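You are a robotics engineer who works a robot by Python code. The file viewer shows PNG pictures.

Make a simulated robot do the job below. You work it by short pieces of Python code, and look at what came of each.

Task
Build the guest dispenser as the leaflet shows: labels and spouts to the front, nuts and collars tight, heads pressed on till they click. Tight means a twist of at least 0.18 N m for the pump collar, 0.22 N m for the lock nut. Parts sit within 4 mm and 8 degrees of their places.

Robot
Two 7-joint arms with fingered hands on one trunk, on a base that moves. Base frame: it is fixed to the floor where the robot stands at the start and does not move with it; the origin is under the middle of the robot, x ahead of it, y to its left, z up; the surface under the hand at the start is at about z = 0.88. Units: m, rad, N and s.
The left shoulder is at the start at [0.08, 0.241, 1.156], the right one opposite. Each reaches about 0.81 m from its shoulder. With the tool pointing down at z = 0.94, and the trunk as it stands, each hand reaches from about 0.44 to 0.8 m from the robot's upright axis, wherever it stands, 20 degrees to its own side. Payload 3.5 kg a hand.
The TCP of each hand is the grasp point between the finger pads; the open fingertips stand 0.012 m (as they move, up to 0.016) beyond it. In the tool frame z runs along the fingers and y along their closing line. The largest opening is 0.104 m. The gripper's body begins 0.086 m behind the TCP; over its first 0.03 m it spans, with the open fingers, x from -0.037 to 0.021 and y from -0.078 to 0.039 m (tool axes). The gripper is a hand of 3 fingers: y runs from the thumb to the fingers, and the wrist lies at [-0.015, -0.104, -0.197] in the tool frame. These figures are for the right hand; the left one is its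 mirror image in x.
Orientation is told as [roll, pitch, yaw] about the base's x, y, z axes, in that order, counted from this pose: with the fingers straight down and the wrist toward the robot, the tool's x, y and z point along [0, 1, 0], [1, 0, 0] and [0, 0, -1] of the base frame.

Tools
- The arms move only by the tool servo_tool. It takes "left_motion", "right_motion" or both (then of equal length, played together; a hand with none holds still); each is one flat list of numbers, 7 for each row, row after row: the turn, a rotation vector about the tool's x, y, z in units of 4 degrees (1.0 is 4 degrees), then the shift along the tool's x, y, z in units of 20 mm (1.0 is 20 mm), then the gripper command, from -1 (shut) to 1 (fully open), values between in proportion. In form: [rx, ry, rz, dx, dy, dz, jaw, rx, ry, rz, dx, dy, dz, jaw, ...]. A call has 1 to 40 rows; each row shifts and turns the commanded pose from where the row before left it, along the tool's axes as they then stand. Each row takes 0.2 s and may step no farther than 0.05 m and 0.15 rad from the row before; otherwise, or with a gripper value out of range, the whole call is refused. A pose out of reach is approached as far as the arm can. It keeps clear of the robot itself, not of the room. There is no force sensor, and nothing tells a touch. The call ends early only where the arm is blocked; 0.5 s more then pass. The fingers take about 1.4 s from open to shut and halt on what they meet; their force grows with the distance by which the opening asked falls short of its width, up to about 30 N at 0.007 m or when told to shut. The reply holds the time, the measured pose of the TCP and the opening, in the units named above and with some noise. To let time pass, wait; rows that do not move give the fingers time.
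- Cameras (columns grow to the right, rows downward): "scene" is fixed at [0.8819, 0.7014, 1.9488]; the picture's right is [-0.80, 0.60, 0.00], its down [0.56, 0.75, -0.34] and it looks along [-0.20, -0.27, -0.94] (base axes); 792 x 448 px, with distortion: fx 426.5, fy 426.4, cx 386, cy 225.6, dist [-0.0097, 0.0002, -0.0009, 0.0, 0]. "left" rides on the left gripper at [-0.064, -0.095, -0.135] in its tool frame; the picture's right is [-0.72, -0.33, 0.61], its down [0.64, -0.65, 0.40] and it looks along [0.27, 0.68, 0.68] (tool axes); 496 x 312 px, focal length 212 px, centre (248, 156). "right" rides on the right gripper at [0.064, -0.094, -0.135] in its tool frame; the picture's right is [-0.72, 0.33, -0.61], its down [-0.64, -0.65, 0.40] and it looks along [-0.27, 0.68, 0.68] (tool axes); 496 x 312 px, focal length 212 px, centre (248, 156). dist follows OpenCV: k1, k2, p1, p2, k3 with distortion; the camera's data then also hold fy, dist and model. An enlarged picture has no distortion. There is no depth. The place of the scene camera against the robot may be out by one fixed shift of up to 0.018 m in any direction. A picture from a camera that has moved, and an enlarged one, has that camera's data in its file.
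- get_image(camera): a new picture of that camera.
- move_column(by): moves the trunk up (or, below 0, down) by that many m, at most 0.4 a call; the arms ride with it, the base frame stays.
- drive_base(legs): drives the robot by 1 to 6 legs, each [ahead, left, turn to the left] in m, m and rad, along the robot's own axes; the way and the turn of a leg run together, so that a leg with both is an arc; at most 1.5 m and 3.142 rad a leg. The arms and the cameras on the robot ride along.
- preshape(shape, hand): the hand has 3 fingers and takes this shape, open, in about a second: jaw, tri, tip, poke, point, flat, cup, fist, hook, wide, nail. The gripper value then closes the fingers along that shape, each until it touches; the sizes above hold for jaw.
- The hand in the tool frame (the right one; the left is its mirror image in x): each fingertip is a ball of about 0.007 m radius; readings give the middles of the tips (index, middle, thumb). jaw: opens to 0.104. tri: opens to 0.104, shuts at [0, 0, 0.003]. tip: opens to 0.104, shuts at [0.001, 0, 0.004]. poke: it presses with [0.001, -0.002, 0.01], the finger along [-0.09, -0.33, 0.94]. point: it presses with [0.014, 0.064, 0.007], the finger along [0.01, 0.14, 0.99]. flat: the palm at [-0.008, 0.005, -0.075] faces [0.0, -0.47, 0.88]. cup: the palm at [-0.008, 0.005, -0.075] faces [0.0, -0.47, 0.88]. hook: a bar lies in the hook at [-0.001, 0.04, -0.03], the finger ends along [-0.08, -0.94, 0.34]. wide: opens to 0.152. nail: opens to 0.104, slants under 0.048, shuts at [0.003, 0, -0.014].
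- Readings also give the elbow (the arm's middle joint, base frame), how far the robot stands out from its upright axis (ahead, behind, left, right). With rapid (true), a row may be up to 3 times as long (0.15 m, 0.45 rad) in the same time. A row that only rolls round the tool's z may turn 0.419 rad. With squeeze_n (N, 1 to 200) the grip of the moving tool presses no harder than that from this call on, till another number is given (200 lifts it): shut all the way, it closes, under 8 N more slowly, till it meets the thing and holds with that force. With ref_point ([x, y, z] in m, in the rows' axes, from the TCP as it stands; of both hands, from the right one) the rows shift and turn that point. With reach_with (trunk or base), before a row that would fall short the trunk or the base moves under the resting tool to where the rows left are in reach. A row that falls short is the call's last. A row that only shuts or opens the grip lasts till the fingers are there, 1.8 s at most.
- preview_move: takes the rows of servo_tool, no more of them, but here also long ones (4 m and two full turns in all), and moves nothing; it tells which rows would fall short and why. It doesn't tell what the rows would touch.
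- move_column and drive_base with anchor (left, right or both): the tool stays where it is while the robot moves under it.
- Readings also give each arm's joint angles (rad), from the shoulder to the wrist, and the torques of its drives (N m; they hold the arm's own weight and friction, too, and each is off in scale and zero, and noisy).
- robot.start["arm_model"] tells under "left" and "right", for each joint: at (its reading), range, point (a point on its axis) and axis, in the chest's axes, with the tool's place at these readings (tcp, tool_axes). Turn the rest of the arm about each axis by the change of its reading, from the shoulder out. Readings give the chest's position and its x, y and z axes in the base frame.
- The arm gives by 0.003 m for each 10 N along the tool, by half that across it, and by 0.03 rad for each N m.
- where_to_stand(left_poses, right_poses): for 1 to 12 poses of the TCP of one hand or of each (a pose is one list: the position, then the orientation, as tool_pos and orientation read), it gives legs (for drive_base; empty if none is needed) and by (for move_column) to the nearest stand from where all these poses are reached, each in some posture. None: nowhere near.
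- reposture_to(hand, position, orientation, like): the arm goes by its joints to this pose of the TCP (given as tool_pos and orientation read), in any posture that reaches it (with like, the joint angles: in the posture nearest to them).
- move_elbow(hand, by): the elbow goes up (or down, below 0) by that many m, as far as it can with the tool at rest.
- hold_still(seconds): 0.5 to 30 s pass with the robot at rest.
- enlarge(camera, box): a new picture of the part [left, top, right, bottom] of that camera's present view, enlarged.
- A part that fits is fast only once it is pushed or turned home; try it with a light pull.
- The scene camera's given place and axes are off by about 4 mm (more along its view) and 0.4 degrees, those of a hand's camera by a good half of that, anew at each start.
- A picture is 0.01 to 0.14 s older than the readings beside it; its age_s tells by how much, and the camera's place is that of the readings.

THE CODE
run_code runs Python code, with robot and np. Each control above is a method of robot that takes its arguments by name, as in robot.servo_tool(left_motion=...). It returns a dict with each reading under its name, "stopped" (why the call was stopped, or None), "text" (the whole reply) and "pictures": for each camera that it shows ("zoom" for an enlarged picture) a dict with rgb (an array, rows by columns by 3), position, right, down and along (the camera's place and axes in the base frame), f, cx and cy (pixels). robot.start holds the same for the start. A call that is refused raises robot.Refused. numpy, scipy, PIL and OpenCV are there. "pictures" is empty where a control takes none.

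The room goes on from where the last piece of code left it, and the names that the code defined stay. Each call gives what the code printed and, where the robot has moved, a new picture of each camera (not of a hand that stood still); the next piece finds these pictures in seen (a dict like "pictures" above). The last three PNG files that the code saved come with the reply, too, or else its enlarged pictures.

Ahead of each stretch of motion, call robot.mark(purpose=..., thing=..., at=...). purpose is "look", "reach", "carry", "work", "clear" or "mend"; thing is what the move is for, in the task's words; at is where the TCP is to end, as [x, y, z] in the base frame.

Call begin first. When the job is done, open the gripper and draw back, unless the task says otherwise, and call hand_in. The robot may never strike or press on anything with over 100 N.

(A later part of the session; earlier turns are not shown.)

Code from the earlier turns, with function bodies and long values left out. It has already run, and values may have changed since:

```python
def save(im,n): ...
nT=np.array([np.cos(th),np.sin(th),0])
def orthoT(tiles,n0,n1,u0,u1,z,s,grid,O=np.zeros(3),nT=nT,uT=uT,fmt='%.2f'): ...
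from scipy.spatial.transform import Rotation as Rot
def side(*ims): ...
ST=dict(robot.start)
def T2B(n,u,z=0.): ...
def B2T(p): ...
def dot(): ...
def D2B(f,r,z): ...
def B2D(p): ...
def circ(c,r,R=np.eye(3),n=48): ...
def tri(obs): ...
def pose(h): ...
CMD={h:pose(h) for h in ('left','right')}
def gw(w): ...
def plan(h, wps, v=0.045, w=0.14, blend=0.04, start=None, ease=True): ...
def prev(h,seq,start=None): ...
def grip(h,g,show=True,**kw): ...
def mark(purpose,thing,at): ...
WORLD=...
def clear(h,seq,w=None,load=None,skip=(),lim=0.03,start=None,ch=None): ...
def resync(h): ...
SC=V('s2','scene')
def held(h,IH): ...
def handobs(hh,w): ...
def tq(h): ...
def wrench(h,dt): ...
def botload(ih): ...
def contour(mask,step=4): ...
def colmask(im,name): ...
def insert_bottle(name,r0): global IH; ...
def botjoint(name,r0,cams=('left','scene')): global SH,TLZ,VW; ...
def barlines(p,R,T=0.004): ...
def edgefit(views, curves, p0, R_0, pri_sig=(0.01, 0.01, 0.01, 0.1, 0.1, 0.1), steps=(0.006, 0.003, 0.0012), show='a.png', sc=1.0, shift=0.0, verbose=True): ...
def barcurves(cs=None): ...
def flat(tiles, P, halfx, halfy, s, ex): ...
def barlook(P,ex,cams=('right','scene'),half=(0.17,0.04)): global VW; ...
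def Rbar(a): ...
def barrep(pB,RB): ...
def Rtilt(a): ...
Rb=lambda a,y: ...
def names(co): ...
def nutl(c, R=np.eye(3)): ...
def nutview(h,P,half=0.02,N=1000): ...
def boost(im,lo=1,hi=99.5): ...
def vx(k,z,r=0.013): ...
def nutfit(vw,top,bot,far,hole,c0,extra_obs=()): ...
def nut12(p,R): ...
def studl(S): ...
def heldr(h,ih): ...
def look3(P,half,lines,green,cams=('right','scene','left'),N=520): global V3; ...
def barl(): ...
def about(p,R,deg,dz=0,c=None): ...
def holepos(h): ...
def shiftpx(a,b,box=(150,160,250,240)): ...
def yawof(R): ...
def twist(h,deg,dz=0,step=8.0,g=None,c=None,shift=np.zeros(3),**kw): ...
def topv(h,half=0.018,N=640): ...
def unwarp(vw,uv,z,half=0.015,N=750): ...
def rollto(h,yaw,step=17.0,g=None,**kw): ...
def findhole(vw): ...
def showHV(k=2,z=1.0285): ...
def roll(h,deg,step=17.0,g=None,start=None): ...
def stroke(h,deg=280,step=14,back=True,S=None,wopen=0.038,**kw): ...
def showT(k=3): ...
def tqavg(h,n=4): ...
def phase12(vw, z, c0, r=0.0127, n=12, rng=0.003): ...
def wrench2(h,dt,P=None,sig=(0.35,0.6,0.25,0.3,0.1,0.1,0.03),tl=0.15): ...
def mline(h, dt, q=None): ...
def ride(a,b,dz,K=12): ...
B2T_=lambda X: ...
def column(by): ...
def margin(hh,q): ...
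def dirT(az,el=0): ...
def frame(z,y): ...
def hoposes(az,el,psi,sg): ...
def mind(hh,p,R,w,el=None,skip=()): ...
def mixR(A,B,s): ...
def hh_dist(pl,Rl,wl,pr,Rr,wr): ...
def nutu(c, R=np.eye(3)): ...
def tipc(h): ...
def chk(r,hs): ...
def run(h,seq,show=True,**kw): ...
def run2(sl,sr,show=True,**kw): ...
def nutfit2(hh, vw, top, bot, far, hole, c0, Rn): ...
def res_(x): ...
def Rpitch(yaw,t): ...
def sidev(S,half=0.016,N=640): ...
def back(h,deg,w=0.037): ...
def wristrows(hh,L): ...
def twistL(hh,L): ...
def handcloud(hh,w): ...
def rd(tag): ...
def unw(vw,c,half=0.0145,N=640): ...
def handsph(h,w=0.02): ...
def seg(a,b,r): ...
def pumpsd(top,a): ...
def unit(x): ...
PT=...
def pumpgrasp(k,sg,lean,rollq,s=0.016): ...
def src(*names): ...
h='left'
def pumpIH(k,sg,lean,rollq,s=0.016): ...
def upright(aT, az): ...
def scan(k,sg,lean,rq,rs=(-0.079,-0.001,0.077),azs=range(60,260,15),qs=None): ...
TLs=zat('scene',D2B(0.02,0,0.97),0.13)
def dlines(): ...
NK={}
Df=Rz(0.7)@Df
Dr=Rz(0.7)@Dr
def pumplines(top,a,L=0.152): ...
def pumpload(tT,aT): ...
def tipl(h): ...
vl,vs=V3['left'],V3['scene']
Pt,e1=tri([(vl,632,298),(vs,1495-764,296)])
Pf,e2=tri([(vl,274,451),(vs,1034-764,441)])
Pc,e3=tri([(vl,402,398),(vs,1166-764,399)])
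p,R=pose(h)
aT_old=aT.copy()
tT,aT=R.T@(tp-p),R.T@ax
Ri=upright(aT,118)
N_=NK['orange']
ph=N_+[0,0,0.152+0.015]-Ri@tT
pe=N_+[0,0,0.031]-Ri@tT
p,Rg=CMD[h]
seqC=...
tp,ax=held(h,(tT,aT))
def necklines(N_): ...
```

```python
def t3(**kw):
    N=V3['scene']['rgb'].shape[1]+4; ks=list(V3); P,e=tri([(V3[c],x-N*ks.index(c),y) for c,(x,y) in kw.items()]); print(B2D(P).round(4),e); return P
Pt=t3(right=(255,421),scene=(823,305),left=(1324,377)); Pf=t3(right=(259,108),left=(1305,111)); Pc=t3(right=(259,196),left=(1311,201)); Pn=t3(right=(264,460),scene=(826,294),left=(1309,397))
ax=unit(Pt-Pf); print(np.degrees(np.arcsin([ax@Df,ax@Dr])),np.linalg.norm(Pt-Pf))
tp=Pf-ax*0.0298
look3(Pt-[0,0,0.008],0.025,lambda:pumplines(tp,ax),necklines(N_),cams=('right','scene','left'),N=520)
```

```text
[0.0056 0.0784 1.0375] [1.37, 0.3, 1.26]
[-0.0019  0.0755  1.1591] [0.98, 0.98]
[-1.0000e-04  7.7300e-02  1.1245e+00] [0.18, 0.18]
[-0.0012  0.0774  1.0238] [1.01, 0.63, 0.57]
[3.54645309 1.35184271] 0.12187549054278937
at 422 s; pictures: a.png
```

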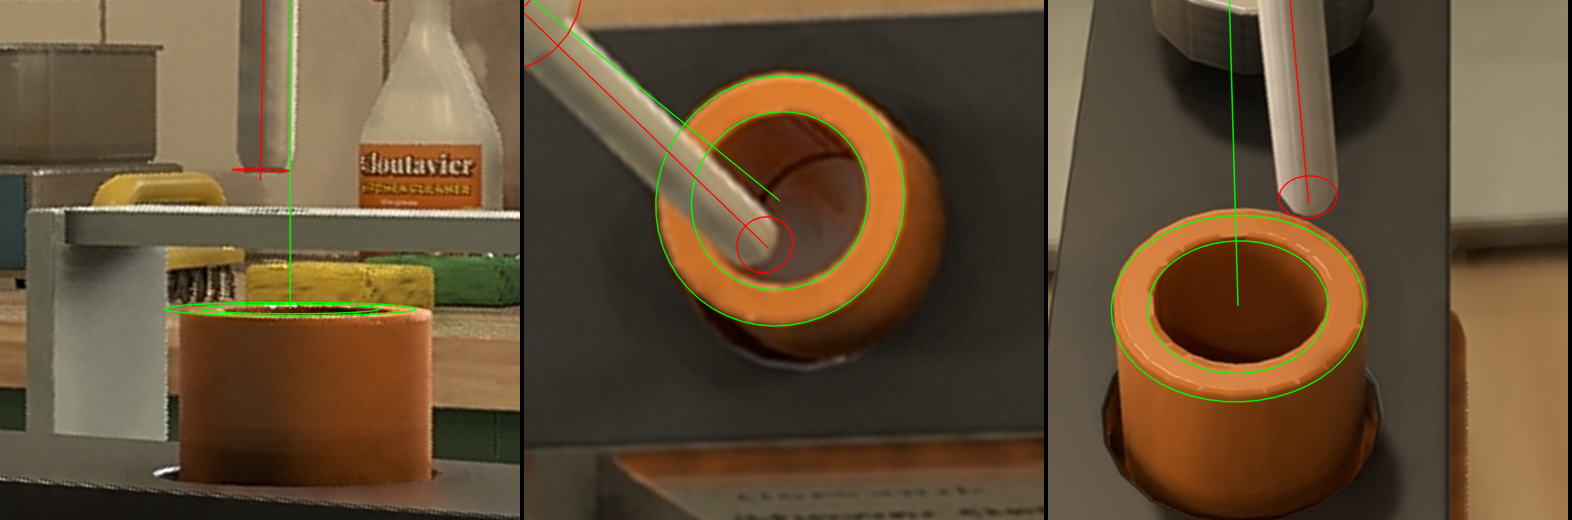

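```python
def plumb(h,tp,ax):
    # new tool rotation that makes the held axis point straight down; in-hand top
    p,R=CMD[h]; c=np.cross(ax,[0,0,-1.]); Q=Rot.from_rotvec(unit(c)*np.arcsin(np.linalg.norm(c))).as_matrix()
    return Q@R,R.T@(tp-p),R.T@ax
Ri,tT,aT=plumb(h,tp,ax); Nn=(N_+Pn)/2; Nn[2]=1.0245
at=lambda s:Nn+[0,0,s]-Ri@tT     # s: height of the pump's top above the neck
seq=plan(h,[(at(0.161),Ri,-1,0.006)])+[]
seq=plan(h,[(at(0.162),Ri,-1,0.006),(at(0.145),Ri,-1,0.010),(at(0.068),Ri,-1,0.02)],blend=0.002,w=0.035)
print(len(seq)); run(h,seq)
tp,ax=held(h,(tT,aT))
look3(N_+[0,0,0.02],0.035,lambda:pumplines(tp,ax),necklines(N_),cams=('right','scene','left'),N=520)
```

```text
9
t 424.1 left T [0.8942 0.0814 1.0795] D [0.0054 0.0754 1.0795] oriT [48.2 -0.4 31.8] w 0.0063 | err mm [3.3 1.1 0.2] deg [-0.12 -0.1  -0.03] 
   q [1.962, 0.564, -2.218, 1.899, -0.08, 0.229, 0.574] tq [12.12, 0.07, 7.3, -0.8, 0.36, -0.02, 0.05] el [ 0.91 -0.33  1.36] chest z 1.2916 stopped: None
at 424 s; pictures: scene, left, a.png
```

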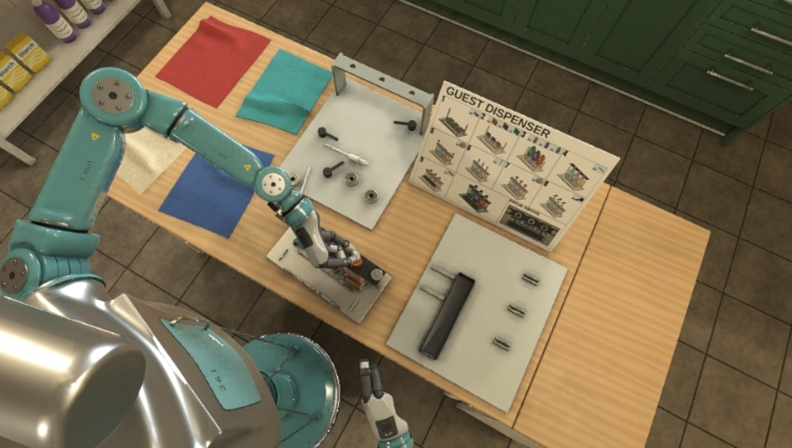

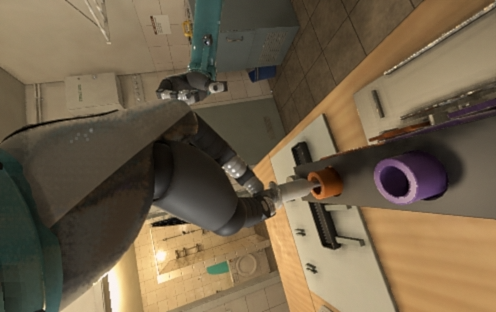

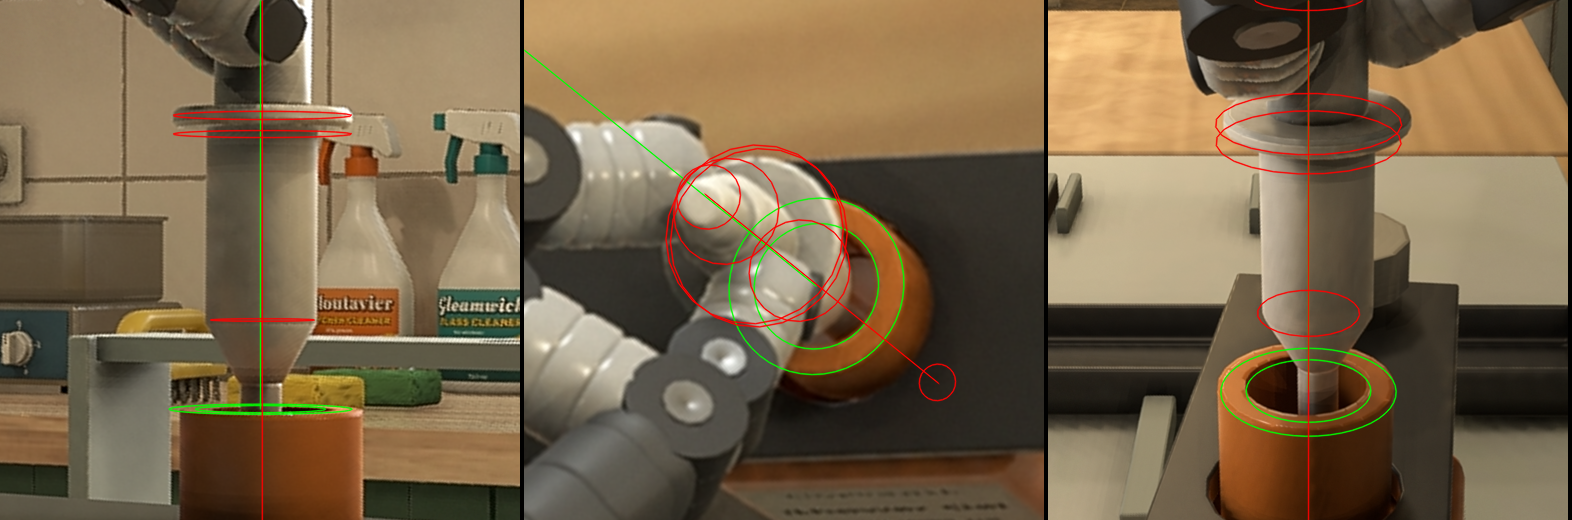

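```python
def off2(**kw):
    # horizontal offset (part minus target) from side views: pixel differences to the right
    A=[];b=[]
    for c,dx in kw.items():
        v=V3[c]; d=np.linalg.norm(V3P-v['position']); A.append(v['right'][:2]); b.append(dx*d/v['f'])
    o=np.r_[np.linalg.lstsq(np.array(A),np.array(b),rcond=None)[0],0]; print('offset D mm',(np.array([o@Df,o@Dr])*1000).round(1)); return o
V3P=N_+[0,0,0.02]; o=off2(right=-9.5,left=13)
p,R=CMD[h]; t_0=tqavg(h) if False else None
run(h,plan(h,[(p-o+[0,0,-0.006],R,-1,0.006),(p-o+[0,0,-0.030],R,-1,0.01),(p-o+[0,0,-0.0372],R,-1,0.004)],blend=0.002))
tp,ax=held(h,(tT,aT))
look3(N_+[0,0,0.005],0.03,lambda:[],necklines(N_)[:2],cams=('right','scene','left'),N=520)
```

```text
offset D mm [ 1.8 -0.2]
t 425.8 left T [0.8921 0.0802 1.0427] D [0.0035 0.074  1.0427] oriT [48.1 -0.3 31.8] w 0.0063 | err mm [ 3.  -0.6  0.6] deg [-0.2  -0.12 -0.09] 
   q [1.843, 0.56, -2.196, 1.852, -0.11, 0.211, 0.513] tq [11.85, 0.06, 7.67, -0.86, 0.31, -0.08, 0.02] el [ 0.9  -0.33  1.33] chest z 1.2916 stopped: None
at 426 s; pictures: scene, left, a.png
```

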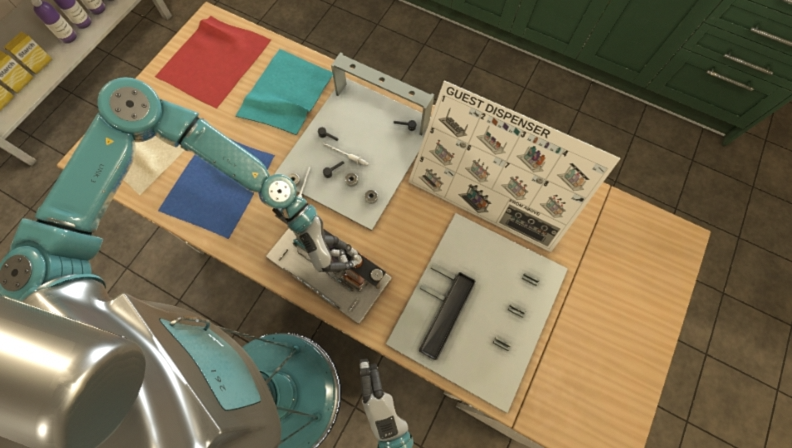

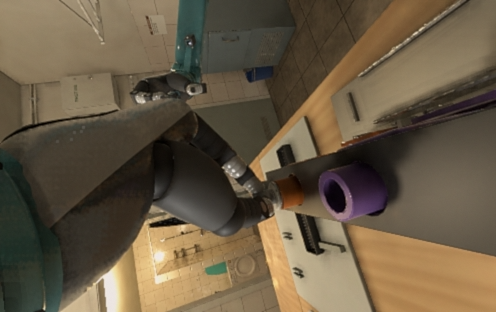

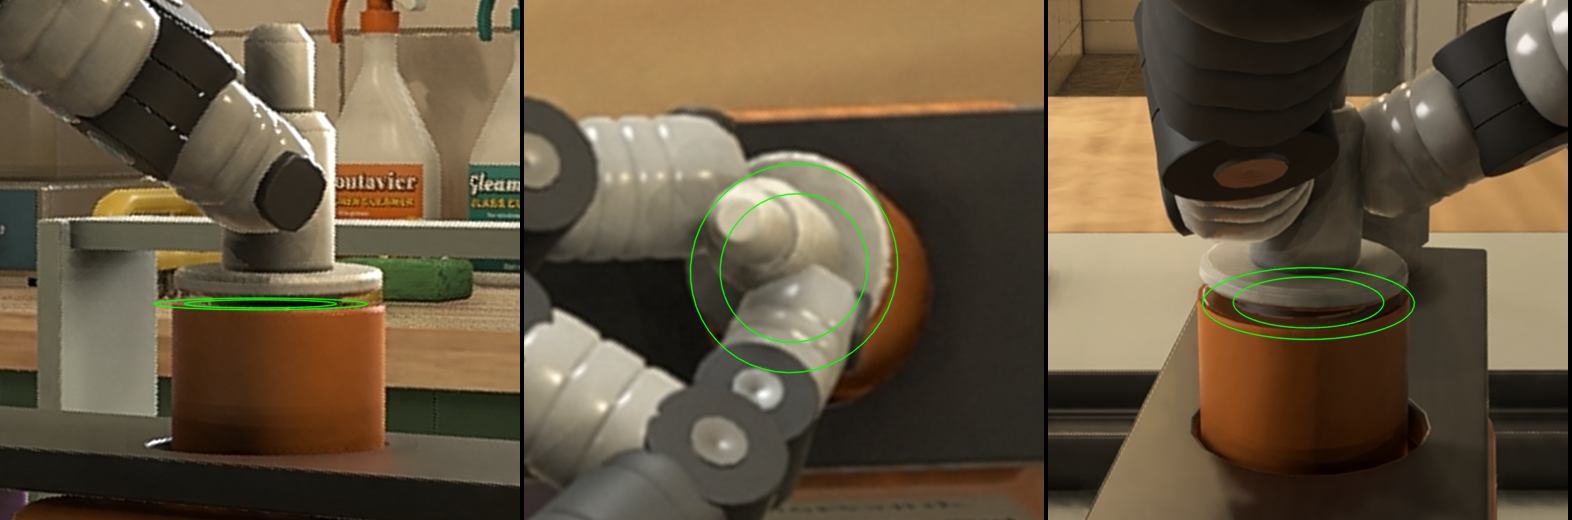

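```python
def addpump(nm,N_): 
    f1=seg(N_+[0,0,0.005],N_+[0,0,0.024],0.007); f2=seg(N_+[0,0,-0.008],N_+[0,0,-0.007],0.0125)
    WORLD['pump_'+nm]=lambda P:np.minimum(f1(P),f2(P))
WORLD.pop('P2',None)
print(B2T(D2B(-0.021,-0.147,1.011)),B2T(D2B(-0.05,-0.15,0.89)))
v=orthoT(TLs,0.76,0.88,-0.22,-0.10,0.897,0.0002,0.01); v2=orthoT(SC,0.76,0.88,-0.22,-0.10,0.897,0.0002,0.01); save(side(v,v2),'a.png')
for lean,rq in ((0,10),(-4,10),(-8,10),(-4,15),(0,15)):
    pg,Rg,tT3,aT3=pumpIH(3,1,lean,rq,s=0.0185); print(lean,rq)
    for back_ in (0.0,0.03):
        hov=pg-Rg[:,2]*0.05-nT*back_
        clear(h,[(pg,Rg,0)],w=0.03,start=(hov-Rg[:,2]*0.06-nT*back_*0.5,Rg),skip=('P3',))
    for az in (20,28,36):
        Ri3=upright(aT3,az); pe=NK['purple']+[0,0,0.031]-Ri3@tT3; print('  az',az,end=' '); clear(h,[(pe,Ri3,0)],w=0.03,start=(pe+[0,0,0.01],Ri3),skip=('P3','purple'))
```

```text
[ 0.84141833 -0.13628642  1.011     ] [ 0.81226753 -0.13580616  0.89      ]
0 10
clear: {'table': (-4, 1, 'z0.00'), 'plate': (7, 1, 'z0.00'), 'postL': (28, 1, 'z-0.09'), 'bar': (9, 1, 'z-0.09'), 'nutL': (21, 1, 'z-0.09')} wrist dist 0.43..0.43 rows 1
clear: {'table': (-4, 1, 'z0.00'), 'plate': (7, 1, 'z0.00'), 'postL': (28, 1, 'z-0.09'), 'bar': (13, 1, 'z-0.10'), 'nutL': (27, 1, 'z-0.10')} wrist dist 0.43..0.43 rows 1
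  az 20 clear: {'bar': (12, 1, 'z-0.04'), 'teal': (13, 1, 'z-0.04')} wrist dist 0.56..0.56 rows 1
  az 28 clear: {'bar': (10, 1, 'z-0.06'), 'teal': (7, 1, 'z-0.04')} wrist dist 0.54..0.54 rows 1
  az 36 clear: {'postL': (21, 1, 'z-0.14'), 'bar': (5, 1, 'z-0.15'), 'nutL': (13, 1, 'z-0.14'), 'teal': (-1, 1, 'z-0.06')} wrist dist 0.51..0.51 rows 1
-4 10
clear: {'table': (-4, 1, 'z0.00'), 'plate': (7, 1, 'z0.00'), 'bar': (17, 1, 'z-0.09'), 'nutL': (30, 1, 'z-0.09')} wrist dist 0.44..0.44 rows 1
clear: {'table': (-4, 1, 'z0.00'), 'plate': (7, 1, 'z0.00'), 'bar': (19, 1, 'z-0.09')} wrist dist 0.44..0.44 rows 1
  az 20 clear: {'bar': (8, 1, 'z-0.04'), 'teal': (12, 1, 'z-0.04')} wrist dist 0.57..0.57 rows 1
  az 28 clear: {'bar': (6, 1, 'z-0.06'), 'teal': (5, 1, 'z-0.04')} wrist dist 0.54..0.54 rows 1
  az 36 clear: {'postL': (20, 1, 'z-0.14'), 'bar': (3, 1, 'z-0.08'), 'nutL': (12, 1, 'z-0.14'), 'teal': (-4, 1, 'z-0.06')} wrist dist 0.52..0.52 rows 1
-8 10
clear: {'table': (-5, 1, 'z0.00'), 'plate': (7, 1, 'z0.00'), 'bar': (24, 1, 'z-0.07')} wrist dist 0.45..0.45 rows 1
clear: {'table': (-5, 1, 'z0.00'), 'plate': (7, 1, 'z0.00'), 'bar': (25, 1, 'z-0.09')} wrist dist 0.45..0.45 rows 1
  az 20 clear: {'bar': (5, 1, 'z-0.04'), 'teal': (11, 1, 'z-0.04')} wrist dist 0.57..0.57 rows 1
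  az 28 clear: {'bar': (2, 1, 'z-0.06'), 'nutL': (30, 1, 'z-0.14'), 'teal': (4, 1, 'z-0.04')} wrist dist 0.55..0.55 rows 1
  az 36 clear: {'postL': (18, 1, 'z-0.14'), 'bar': (-2, 1, 'z-0.08'), 'nutL': (11, 1, 'z-0.14'), 'teal': (-7, 1, 'z-0.06')} wrist dist 0.52..0.52 rows 1
-4 15
clear: {'table': (-6, 1, 'z0.00'), 'plate': (8, 1, 'z0.00'), 'bar': (17, 1, 'z-0.07')} wrist dist 0.44..0.44 rows 1
clear: {'table': (-6, 1, 'z0.00'), 'plate': (8, 1, 'z0.00'), 'bar': (19, 1, 'z-0.09')} wrist dist 0.44..0.44 rows 1
  az 20 clear: {'bar': (8, 1, 'z-0.04'), 'teal': (12, 1, 'z-0.04')} wrist dist 0.57..0.57 rows 1
  az 28 clear: {'bar': (6, 1, 'z-0.06'), 'teal': (5, 1, 'z-0.04')} wrist dist 0.54..0.54 rows 1
  az 36 clear: {'postL': (20, 1, 'z-0.14'), 'bar': (3, 1, 'z-0.08'), 'nutL': (12, 1, 'z-0.14'), 'teal': (-4, 1, 'z-0.06')} wrist dist 0.52..0.52 rows 1
0 15
clear: {'table': (-6, 1, 'z0.00'), 'plate': (8, 1, 'z0.00'), 'postL': (29, 1, 'z-0.07'), 'bar': (10, 1, 'z-0.07'), 'nutL': (24, 1, 'z-0.09')} wrist dist 0.43..0.43 rows 1
clear: {'table': (-6, 1, 'z0.00'), 'plate': (8, 1, 'z0.00'), 'postL': (29, 1, 'z-0.07'), 'bar': (14, 1, 'z-0.09'), 'nutL': (28, 1, 'z-0.09')} wrist dist 0.43..0.43 rows 1
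  az 20 clear: {'bar': (12, 1, 'z-0.04'), 'teal': (13, 1, 'z-0.04')} wrist dist 0.56..0.56 rows 1
  az 28 clear: {'bar': (10, 1, 'z-0.06'), 'teal': (7, 1, 'z-0.04')} wrist dist 0.54..0.54 rows 1
  az 36 clear: {'postL': (21, 1, 'z-0.14'), 'bar': (5, 1, 'z-0.15'), 'nutL': (13, 1, 'z-0.14'), 'teal': (-1, 1, 'z-0.06')} wrist dist 0.51..0.51 rows 1
at 426 s; pictures: a.png
```

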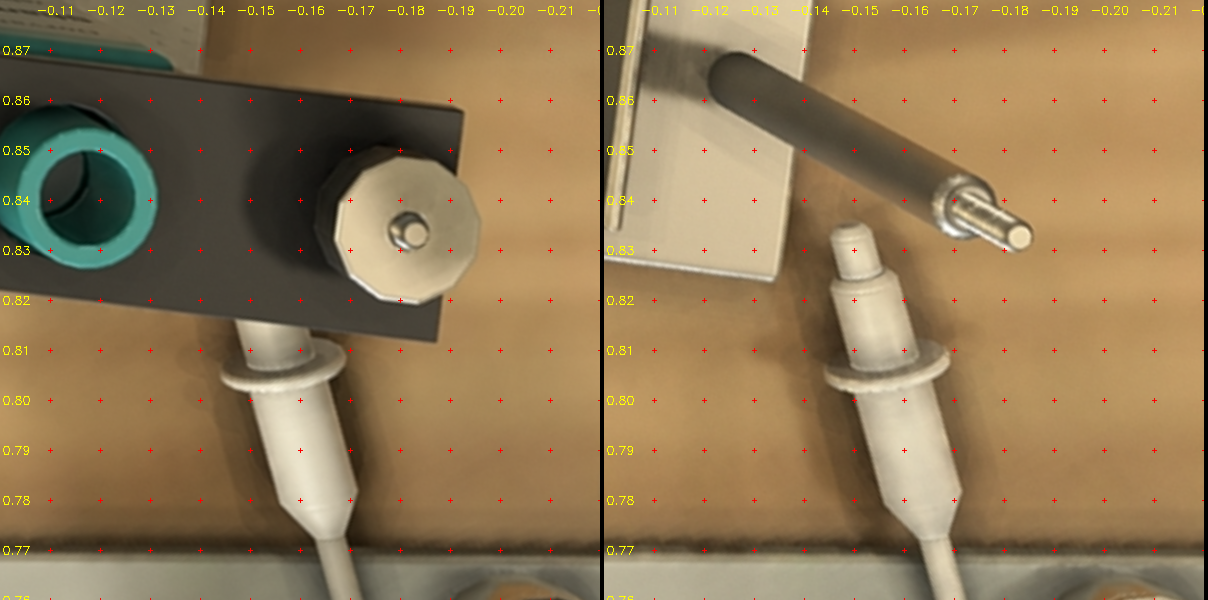

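```python
p,R=CMD[h]
run(h,[(p-[0,0,0.002],R,-1)],show=False)
mark('clear','pump',p+[0,0,0.05])
grip(h,gw(0.034),show=False); p,R=CMD[h]
addpump('orange',NK['orange'])
pg,Rg,tT3,aT3=pumpIH(3,1,-2,6,s=0.0185); hov=pg-Rg[:,2]*0.04-nT*0.02
seqA=plan(h,[(p-R[:,2]*0.03+[0,0,0.035],R,gw(0.034)),(T2B(0.77,-0.12,1.09),mixR(R,Rg,0.85),gw(0.034)),(pg-Rg[:,2]*0.10-nT*0.05,Rg,gw(0.034)),(hov,Rg,gw(0.034),0.025)],blend=0.04)
clear(h,seqA,lim=0.04); prev(h,seqA+[(pg,Rg,0)])
look3(N_+[0,0,0.005],0.03,lambda:[],necklines(N_)[:2],cams=('right','scene','left'),N=520)
```

```text
clear: {'table': (37, 17, 'z0.00'), 'postR': (34, 1, 'z0.00'), 'postL': (37, 1, 'z-0.14'), 'bar': (21, 1, 'z0.00'), 'nutR': (28, 1, 'z0.00'), 'P3': (30, 17, 'z0.00'), 'purple': (34, 1, 'z-0.02'), 'orange': (11, 1, 'z0.00'), 'pump_orange': (9, 1, 'z0.00')} wrist dist 0.37..0.44 rows 17
18 rows: every row is in reach
left fingertips at the last pose, as now bent (base frame): [[0.792, 0.217, 0.897], [0.805, 0.184, 0.946], [0.823, 0.18, 0.893]]
at 428 s; pictures: scene, left, a.png
```

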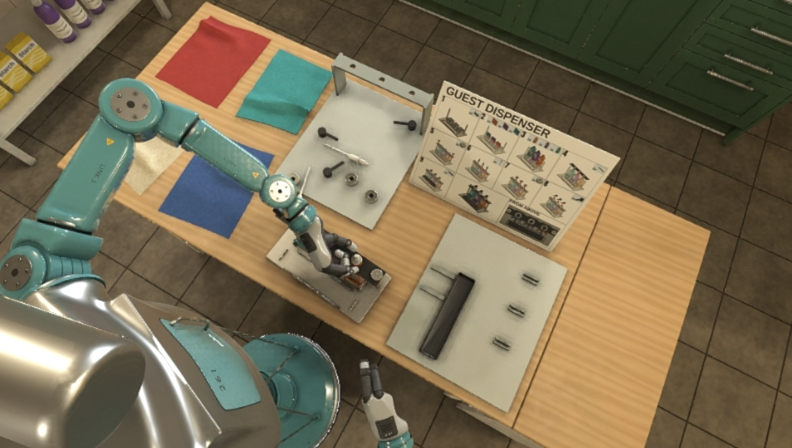

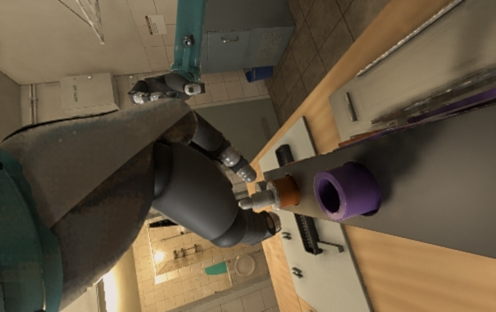

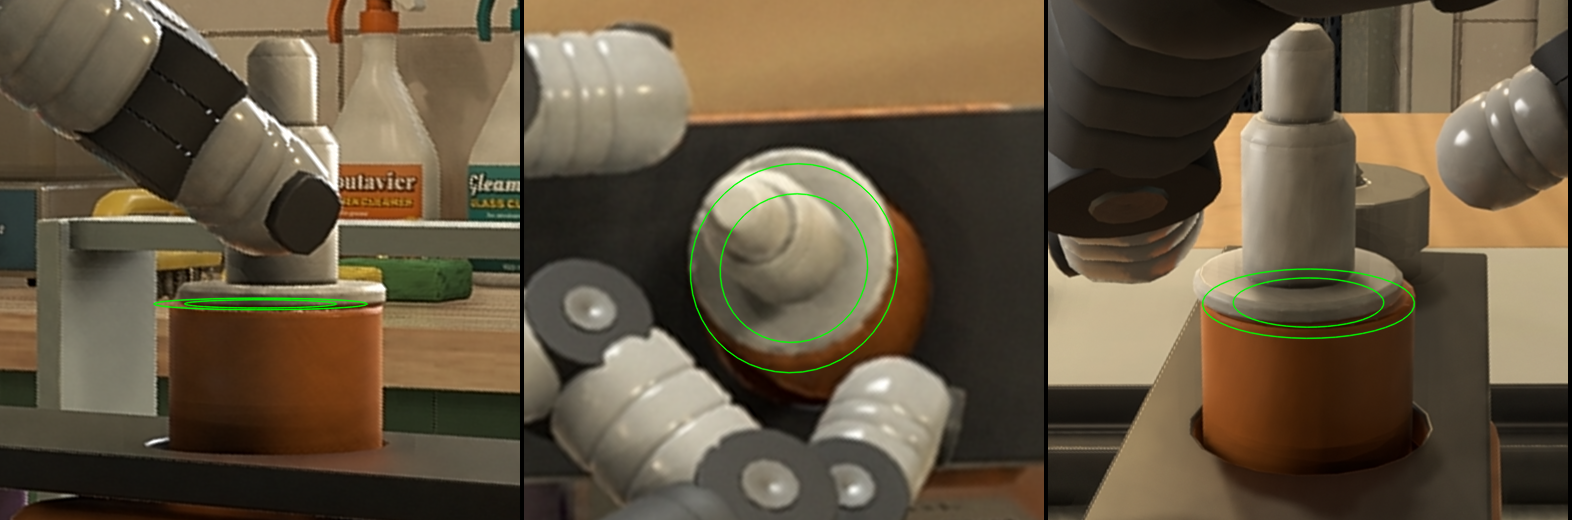

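```python
mark('reach','pump',pg)
run(h,seqA); resync(h)
top,tip=PT[3]; a=unit(tip-top)
look3(top+a*0.025,0.04,lambda:pumplines(top,a),tipl(h),cams=('left','scene'),N=760)
```

```text
t 432.1 left T [ 0.7956 -0.1568  0.9378] D [-0.064  -0.1729  0.9378] oriT [ -3.8  -6.  105.7] w 0.0314 | err mm [ 1.8  2.6 -0.8] deg [ 0.05 -0.03 -0.35] 
   q [1.728, 1.005, -2.278, 1.662, -0.689, 0.346, 2.082] tq [10.21, -1.36, 7.24, -0.64, 0.58, -0.2, 0.0] el [ 0.95 -0.45  1.28] chest z 1.2916 stopped: None
tcp vs cam [-0.4  0.6  0.7] [ 0.13  0.01 -0.09]
at 432 s; pictures: scene, left, a.png
```

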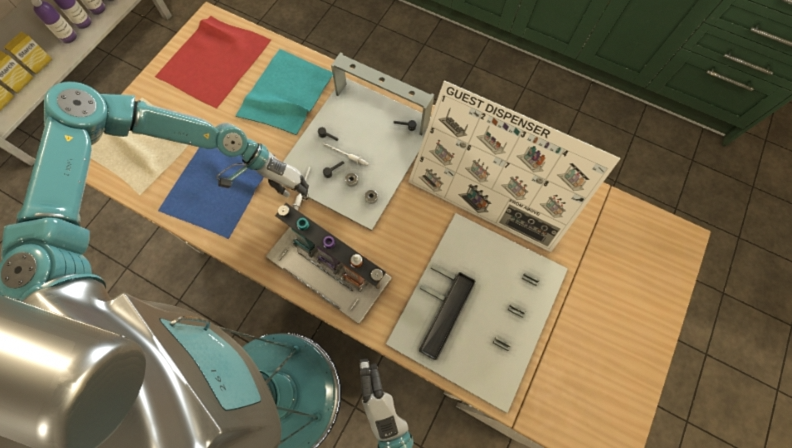

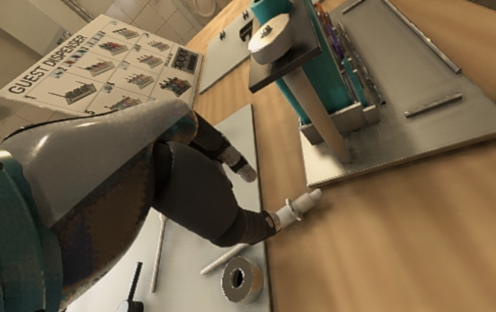

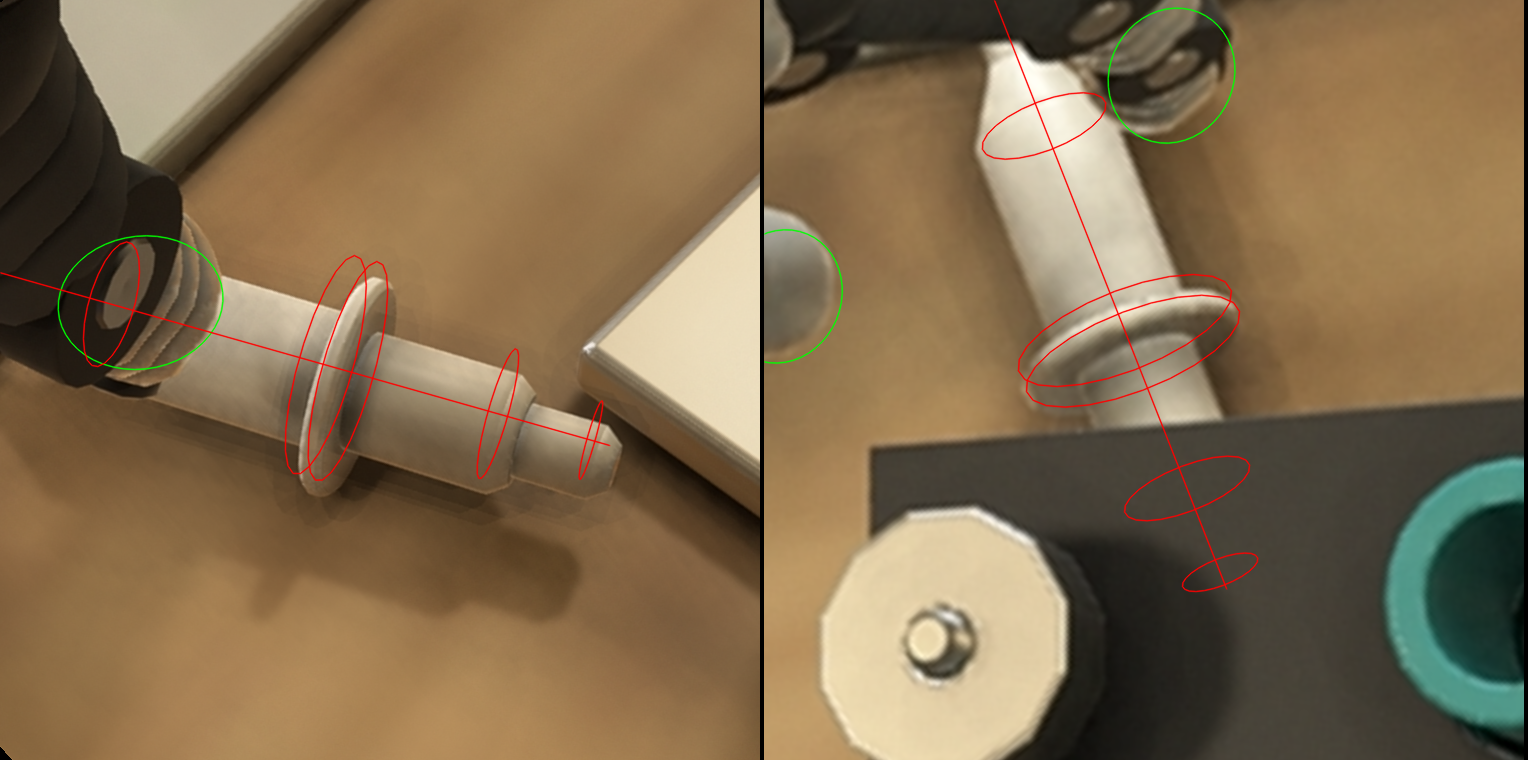

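```python
Pf=t3(left=(346,387),scene=(1127,351)); print(B2T(Pf),B2T(top+a*0.0298))
d=Pf-(top+a*0.0298); d[2]=0.8955-(top+a*0.0298)[2]; PT[3]=(top+d,tip+d*[1,1,0]); top,tip=PT[3]; a=unit(tip-top)
pg,Rg,tT3,aT3=pumpIH(3,1,-2,6,s=0.0185); pg=pg-Rg[:,1]*(-0.001)
seqB=plan(h,[(pg-Rg[:,2]*0.012,Rg,gw(0.030),0.014),(pg,Rg,gw(0.030),0.006)],blend=0.01)
clear(h,seqB,skip=('P3',)); run(h,seqB); print(ST['left_fingertips'])
look3(top+a*0.025,0.04,lambda:pumplines(top,a),tipl(h),cams=('left','scene'),N=760)
```

```text
[-0.0531 -0.1726  0.8943] [0.42, 0.42]
[ 0.80654412 -0.15786773  0.89426768] [ 0.80535202 -0.15715672  0.89560475]
clear: {'table': (-3, 5, 'z0.00'), 'plate': (5, 5, 'z0.00'), 'wells': (30, 5, 'z-0.03'), 'bar': (14, 4, 'z-0.10'), 'nutL': (26, 3, 'z-0.09')} wrist dist 0.43..0.43 rows 5
t 433.6 left T [ 0.8174 -0.1561  0.8988] D [-0.0425 -0.1696  0.8988] oriT [ -3.8  -6.1 106.3] w 0.028 | err mm [ 1.3 -1.7 -0.1] deg [ 0.12 -0.02  0.23] 
   q [1.613, 0.997, -2.26, 1.679, -0.689, 0.243, 2.035] tq [10.62, -0.16, 6.38, 0.08, 0.32, -0.2, 0.09] el [ 0.95 -0.45  1.26] chest z 1.2916 stopped: None
[[-0.0003, 0.0219, 0.0043], [0.0084, -0.0037, -0.0467], [-0.0001, -0.0225, 0.0023]]
at 434 s; pictures: scene, left, a.png
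```

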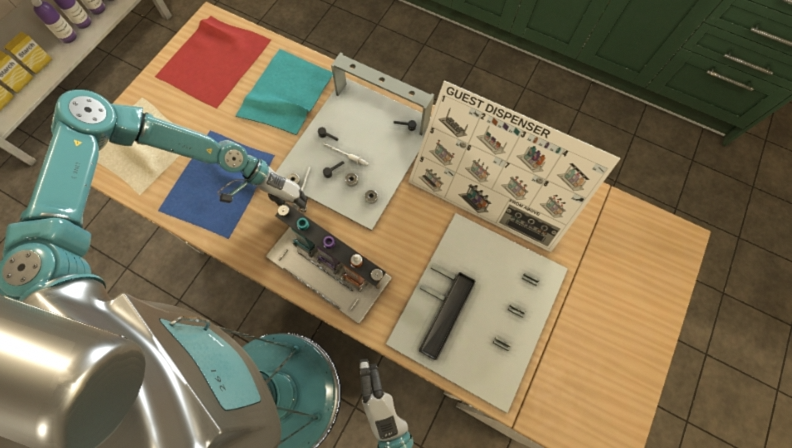

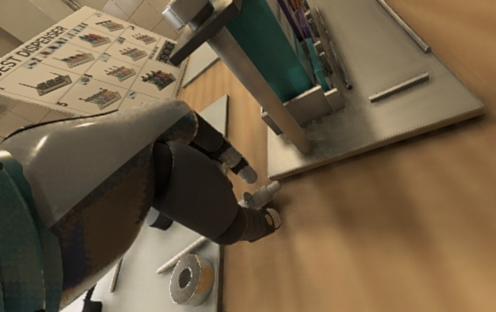

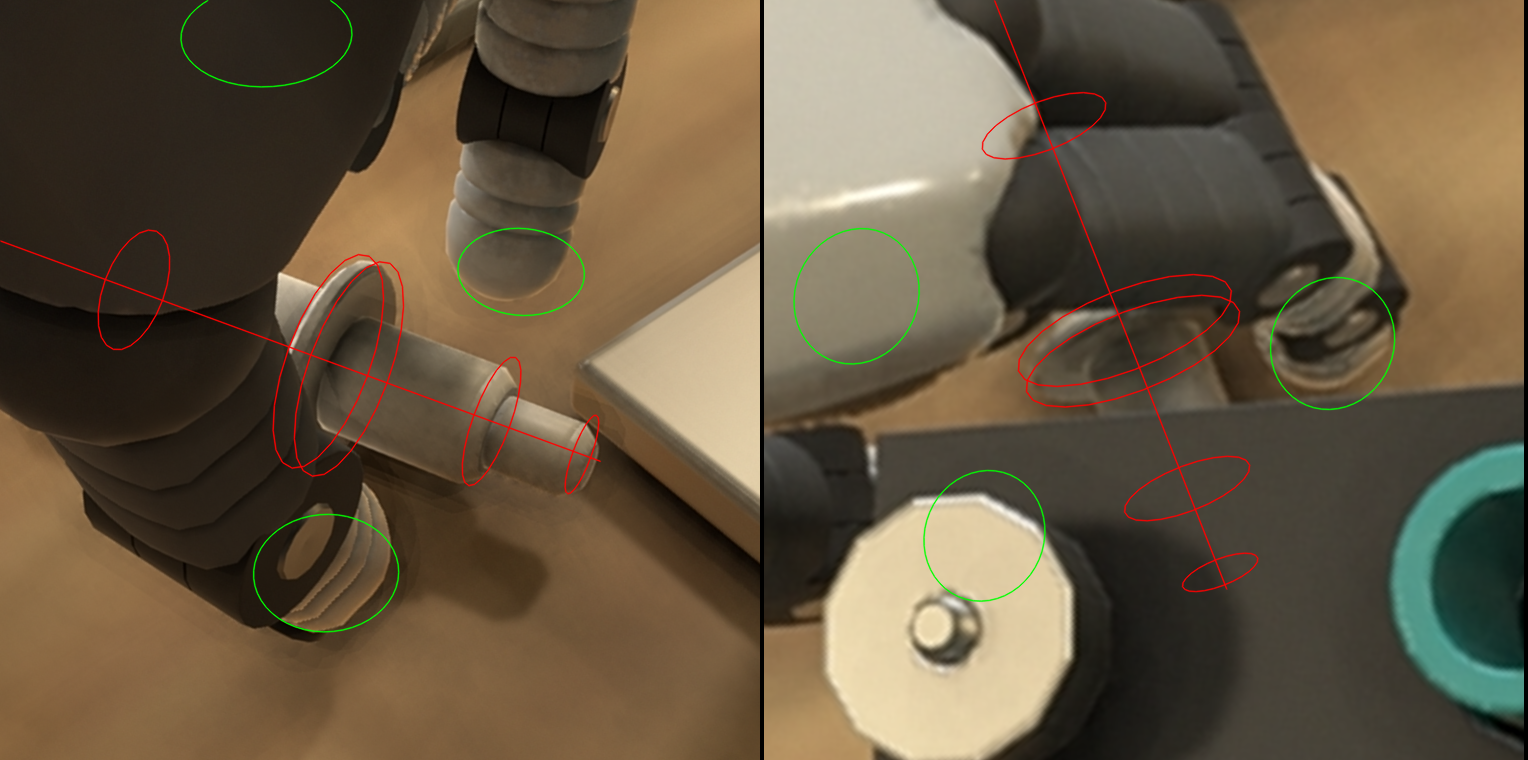

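```python
p,R=CMD[h]; p=p-a*0.001-[0,0,0.0008]
run(h,[(p,R,gw(0.022))],show=False); grip(h,-1,squeeze_n=12); print(ST['left_fingertips'])
mark('carry','pump',NK['purple']+[0,0,0.02])
seq=plan(h,[(p+[0,0,0.012]-nT*0.002,R,-1,0.008),(p+[0,0,0.045]-nT*0.02,R,-1,0.015)],blend=0.01); clear(h,seq,w=0.01,load=pumpload(tT3,aT3),skip=('P3',))
run(h,seq)
tp,ax=held(h,(tT3,aT3))
look3(tp+ax*0.07,0.095,lambda:pumplines(tp,ax),tipl(h),cams=('left','scene'),N=760)
```

```text
t 435.9 left T [ 0.8169 -0.1546  0.8971] D [-0.0431 -0.1681  0.8971] oriT [ -3.8  -6.1 106.3] w 0.0059 | err mm [-0.1 -0.4 -1. ] deg [ 0.12 -0.02  0.23] 
   q [1.611, 0.995, -2.262, 1.681, -0.689, 0.237, 2.037] tq [10.16, 0.64, 6.3, -0.13, 0.29, -0.16, 0.05] el [ 0.95 -0.45  1.26] chest z 1.2916 stopped: None
[[-0.0017, 0.0091, 0.0042], [0.0087, -0.0045, -0.0525], [-0.0002, -0.0121, 0.0018]]
clear: {'table': (-5, 1, 'load'), 'plate': (3, 1, 'z0.00'), 'postL': (30, 1, 'z-0.09'), 'bar': (13, 1, 'z-0.10'), 'nutL': (27, 2, 'z-0.09'), 'C3': (10, 1, 'load')} wrist dist 0.43..0.43 rows 5
t 437.3 left T [ 0.7964 -0.1548  0.9444] D [-0.0635 -0.1708  0.9444] oriT [ -3.8  -6.1 106.3] w 0.0054 | err mm [-0.6 -0.6  1.3] deg [ 0.12 -0.02  0.23] 
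   q [1.772, 1.002, -2.318, 1.688, -0.688, 0.328, 2.108] tq [10.02, -1.92, 7.37, -0.68, 0.52, -0.14, -0.01] el [ 0.95 -0.45  1.3 ] chest z 1.2916 stopped: None
at 437 s; pictures: scene, left, a.png
```

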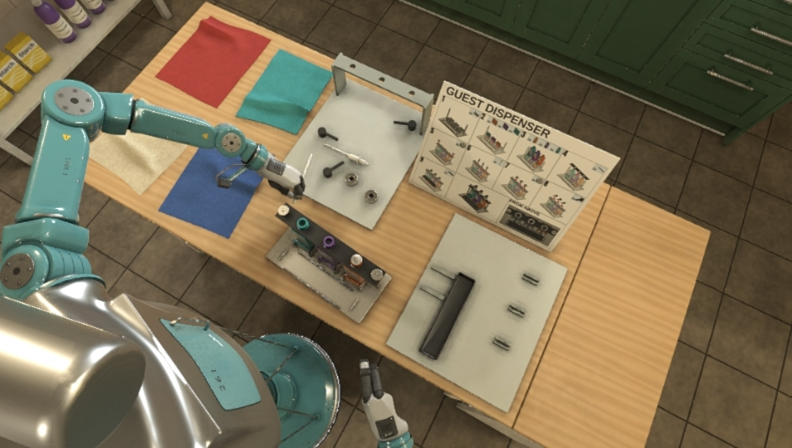

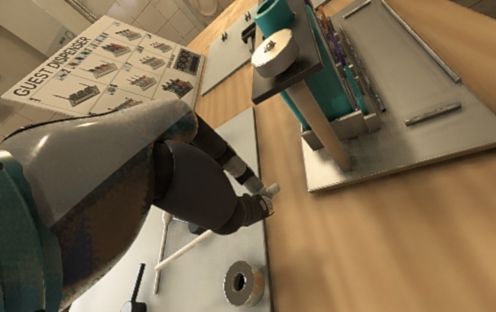

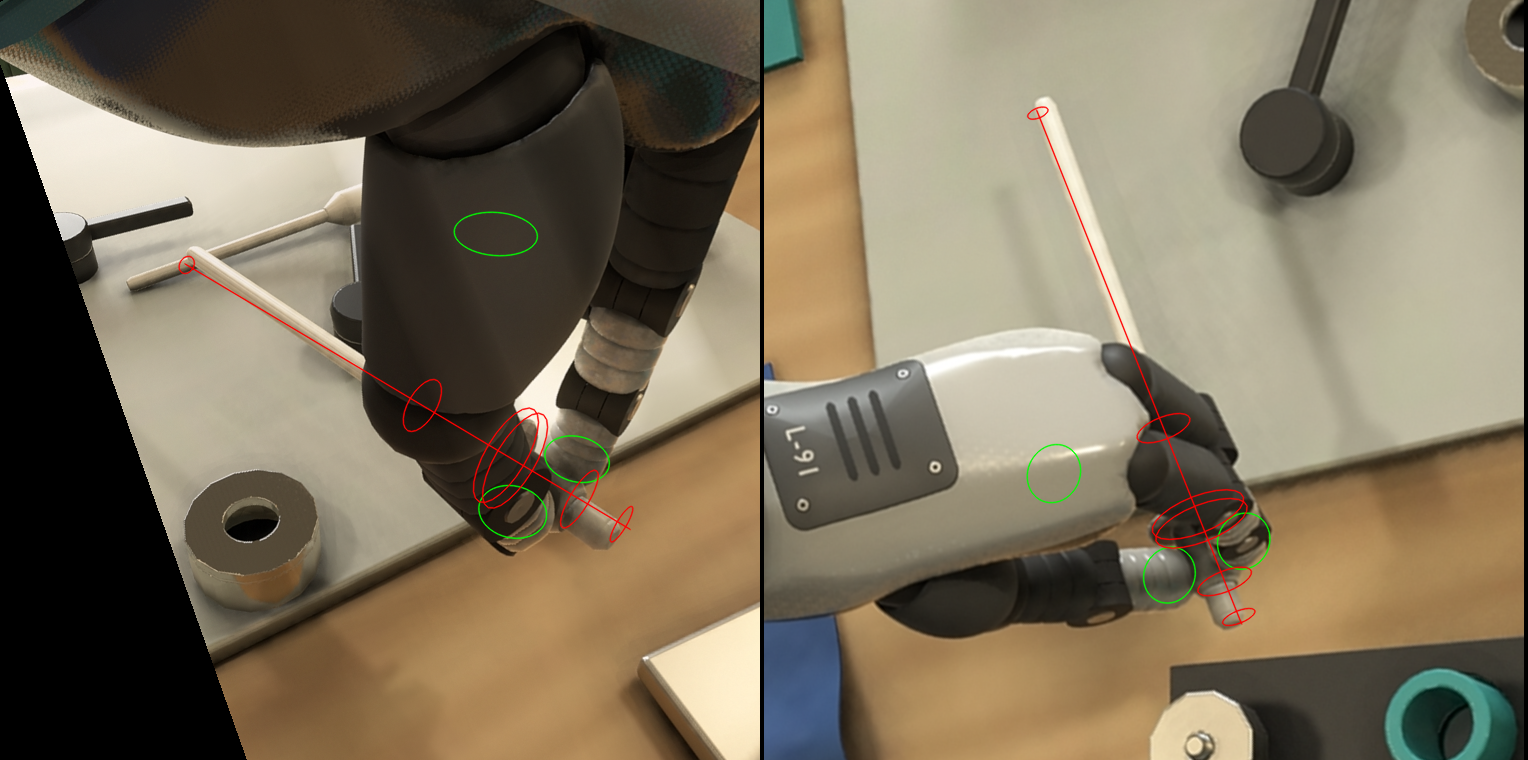

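```python
Pt=t3(left=(190,252),scene=(1043,100)); Pp=t3(left=(615,537),scene=(1230,622)); print(np.linalg.norm(Pt-Pp))
ax=unit(Pt-Pp); tp=Pp; p,R=pose(h); tT,aT=R.T@(tp-p),R.T@ax; print(tT.round(4),aT.round(3),tT3.round(4),aT3.round(3))
N_=NK['purple']; p,Rg=CMD[h]
for az in (22,27):
    Ri=upright(aT,az); ph=N_+[0,0,0.152+0.015]-Ri@tT; pe=N_+[0,0,0.031]-Ri@tT
    seqC=plan(h,[(p+[0,0,0.10]-nT*0.02,mixR(Rg,Ri,0.05),-1),(T2B(0.80,-0.10,1.17),mixR(Rg,Ri,0.55),-1),(ph,Ri,-1)],blend=0.05)
    clear(h,seqC,w=0.014,load=pumpload(tT,aT),skip=('P3',),lim=0.05)
    clear(h,[(pe,Ri,0)],w=0.03,start=(ph,Ri),skip=('P3','purple'))
    prev(h,seqC+[(pe,Ri,-1)])
dot()
```

```text
[-0.1867 -0.2181  0.9385] [0.27, 0.27]
[-0.0454 -0.1655  0.9396] [0.35, 0.35]
0.15076573412096816
[-0.0183 -0.0027  0.0057] [ 0.998  0.046 -0.053] [-0.0195  0.      0.0036] [ 0.999  0.    -0.035]
clear: {'table': (40, 1, 'load'), 'plate': (49, 1, 'load'), 'postL': (49, 1, 'load'), 'bar': (25, 14, 'load'), 'nutL': (43, 1, 'z-0.09'), 'C3': (36, 1, 'load'), 'H1': (44, 1, 'load'), 'teal': (41, 13, 'load'), 'purple': (12, 14, 'load')} wrist dist 0.43..0.52 rows 15
clear: {'bar': (12, 1, 'z-0.04'), 'teal': (14, 1, 'z-0.04')} wrist dist 0.56..0.56 rows 1
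16 rows: every row is in reach
left fingertips at the last pose, as now bent (base frame): [[0.789, 0.375, 1.039], [0.756, 0.322, 1.026], [0.803, 0.36, 1.039]]
clear: {'table': (40, 1, 'load'), 'plate': (49, 1, 'load'), 'postL': (49, 1, 'load'), 'bar': (25, 14, 'load'), 'nutL': (43, 1, 'z-0.09'), 'C3': (36, 1, 'load'), 'H1': (44, 1, 'load'), 'teal': (41, 13, 'load'), 'purple': (12, 14, 'load')} wrist dist 0.43..0.51 rows 15
clear: {'bar': (11, 1, 'z-0.04'), 'teal': (9, 1, 'z-0.04')} wrist dist 0.54..0.54 rows 1
16 rows: every row is in reach
left fingertips at the last pose, as now bent (base frame): [[0.788, 0.375, 1.039], [0.76, 0.319, 1.026], [0.804, 0.361, 1.039]]
at 437 s; pictures: scene, dot.png
```

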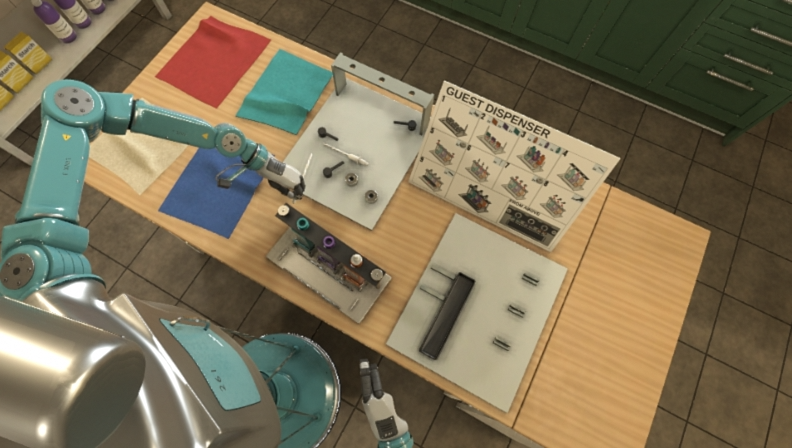

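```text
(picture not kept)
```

```python
Ri=upright(aT,25); ph=N_+[0,0,0.152+0.015]-Ri@tT
seqC=plan(h,[(p+[0,0,0.10]-nT*0.02,mixR(Rg,Ri,0.05),-1),(T2B(0.80,-0.10,1.17),mixR(Rg,Ri,0.55),-1),(ph,Ri,-1)],blend=0.05)
run(h,seqC); resync(h); WORLD.pop('P3',None)
tp,ax=held(h,(tT,aT))
look3(N_+[0,0,0.085],0.10,lambda:pumplines(tp,ax),necklines(N_),cams=('right','scene','left'),N=520)
```

```text
t 440.8 left T [0.8729 0.0019 1.1746] D [-0.0062 -0.0061  1.1746] oriT [-93.3   2.5 114.8] w 0.0054 | err mm [-0.7 -4.   1.8] deg [ 0.25 -0.05 -0.06] 
   q [1.559, 0.7, -1.916, 1.314, 0.253, 1.155, 2.765] tq [13.13, 0.76, 7.63, -0.57, 1.14, 0.25, -0.09] el [ 0.91 -0.37  1.26] chest z 1.2914 stopped: None
tcp vs cam [-0.7 -2.1 -0.2] [ 0.16 -0.16 -0.12]
at 441 s; pictures: scene, left, a.png
```

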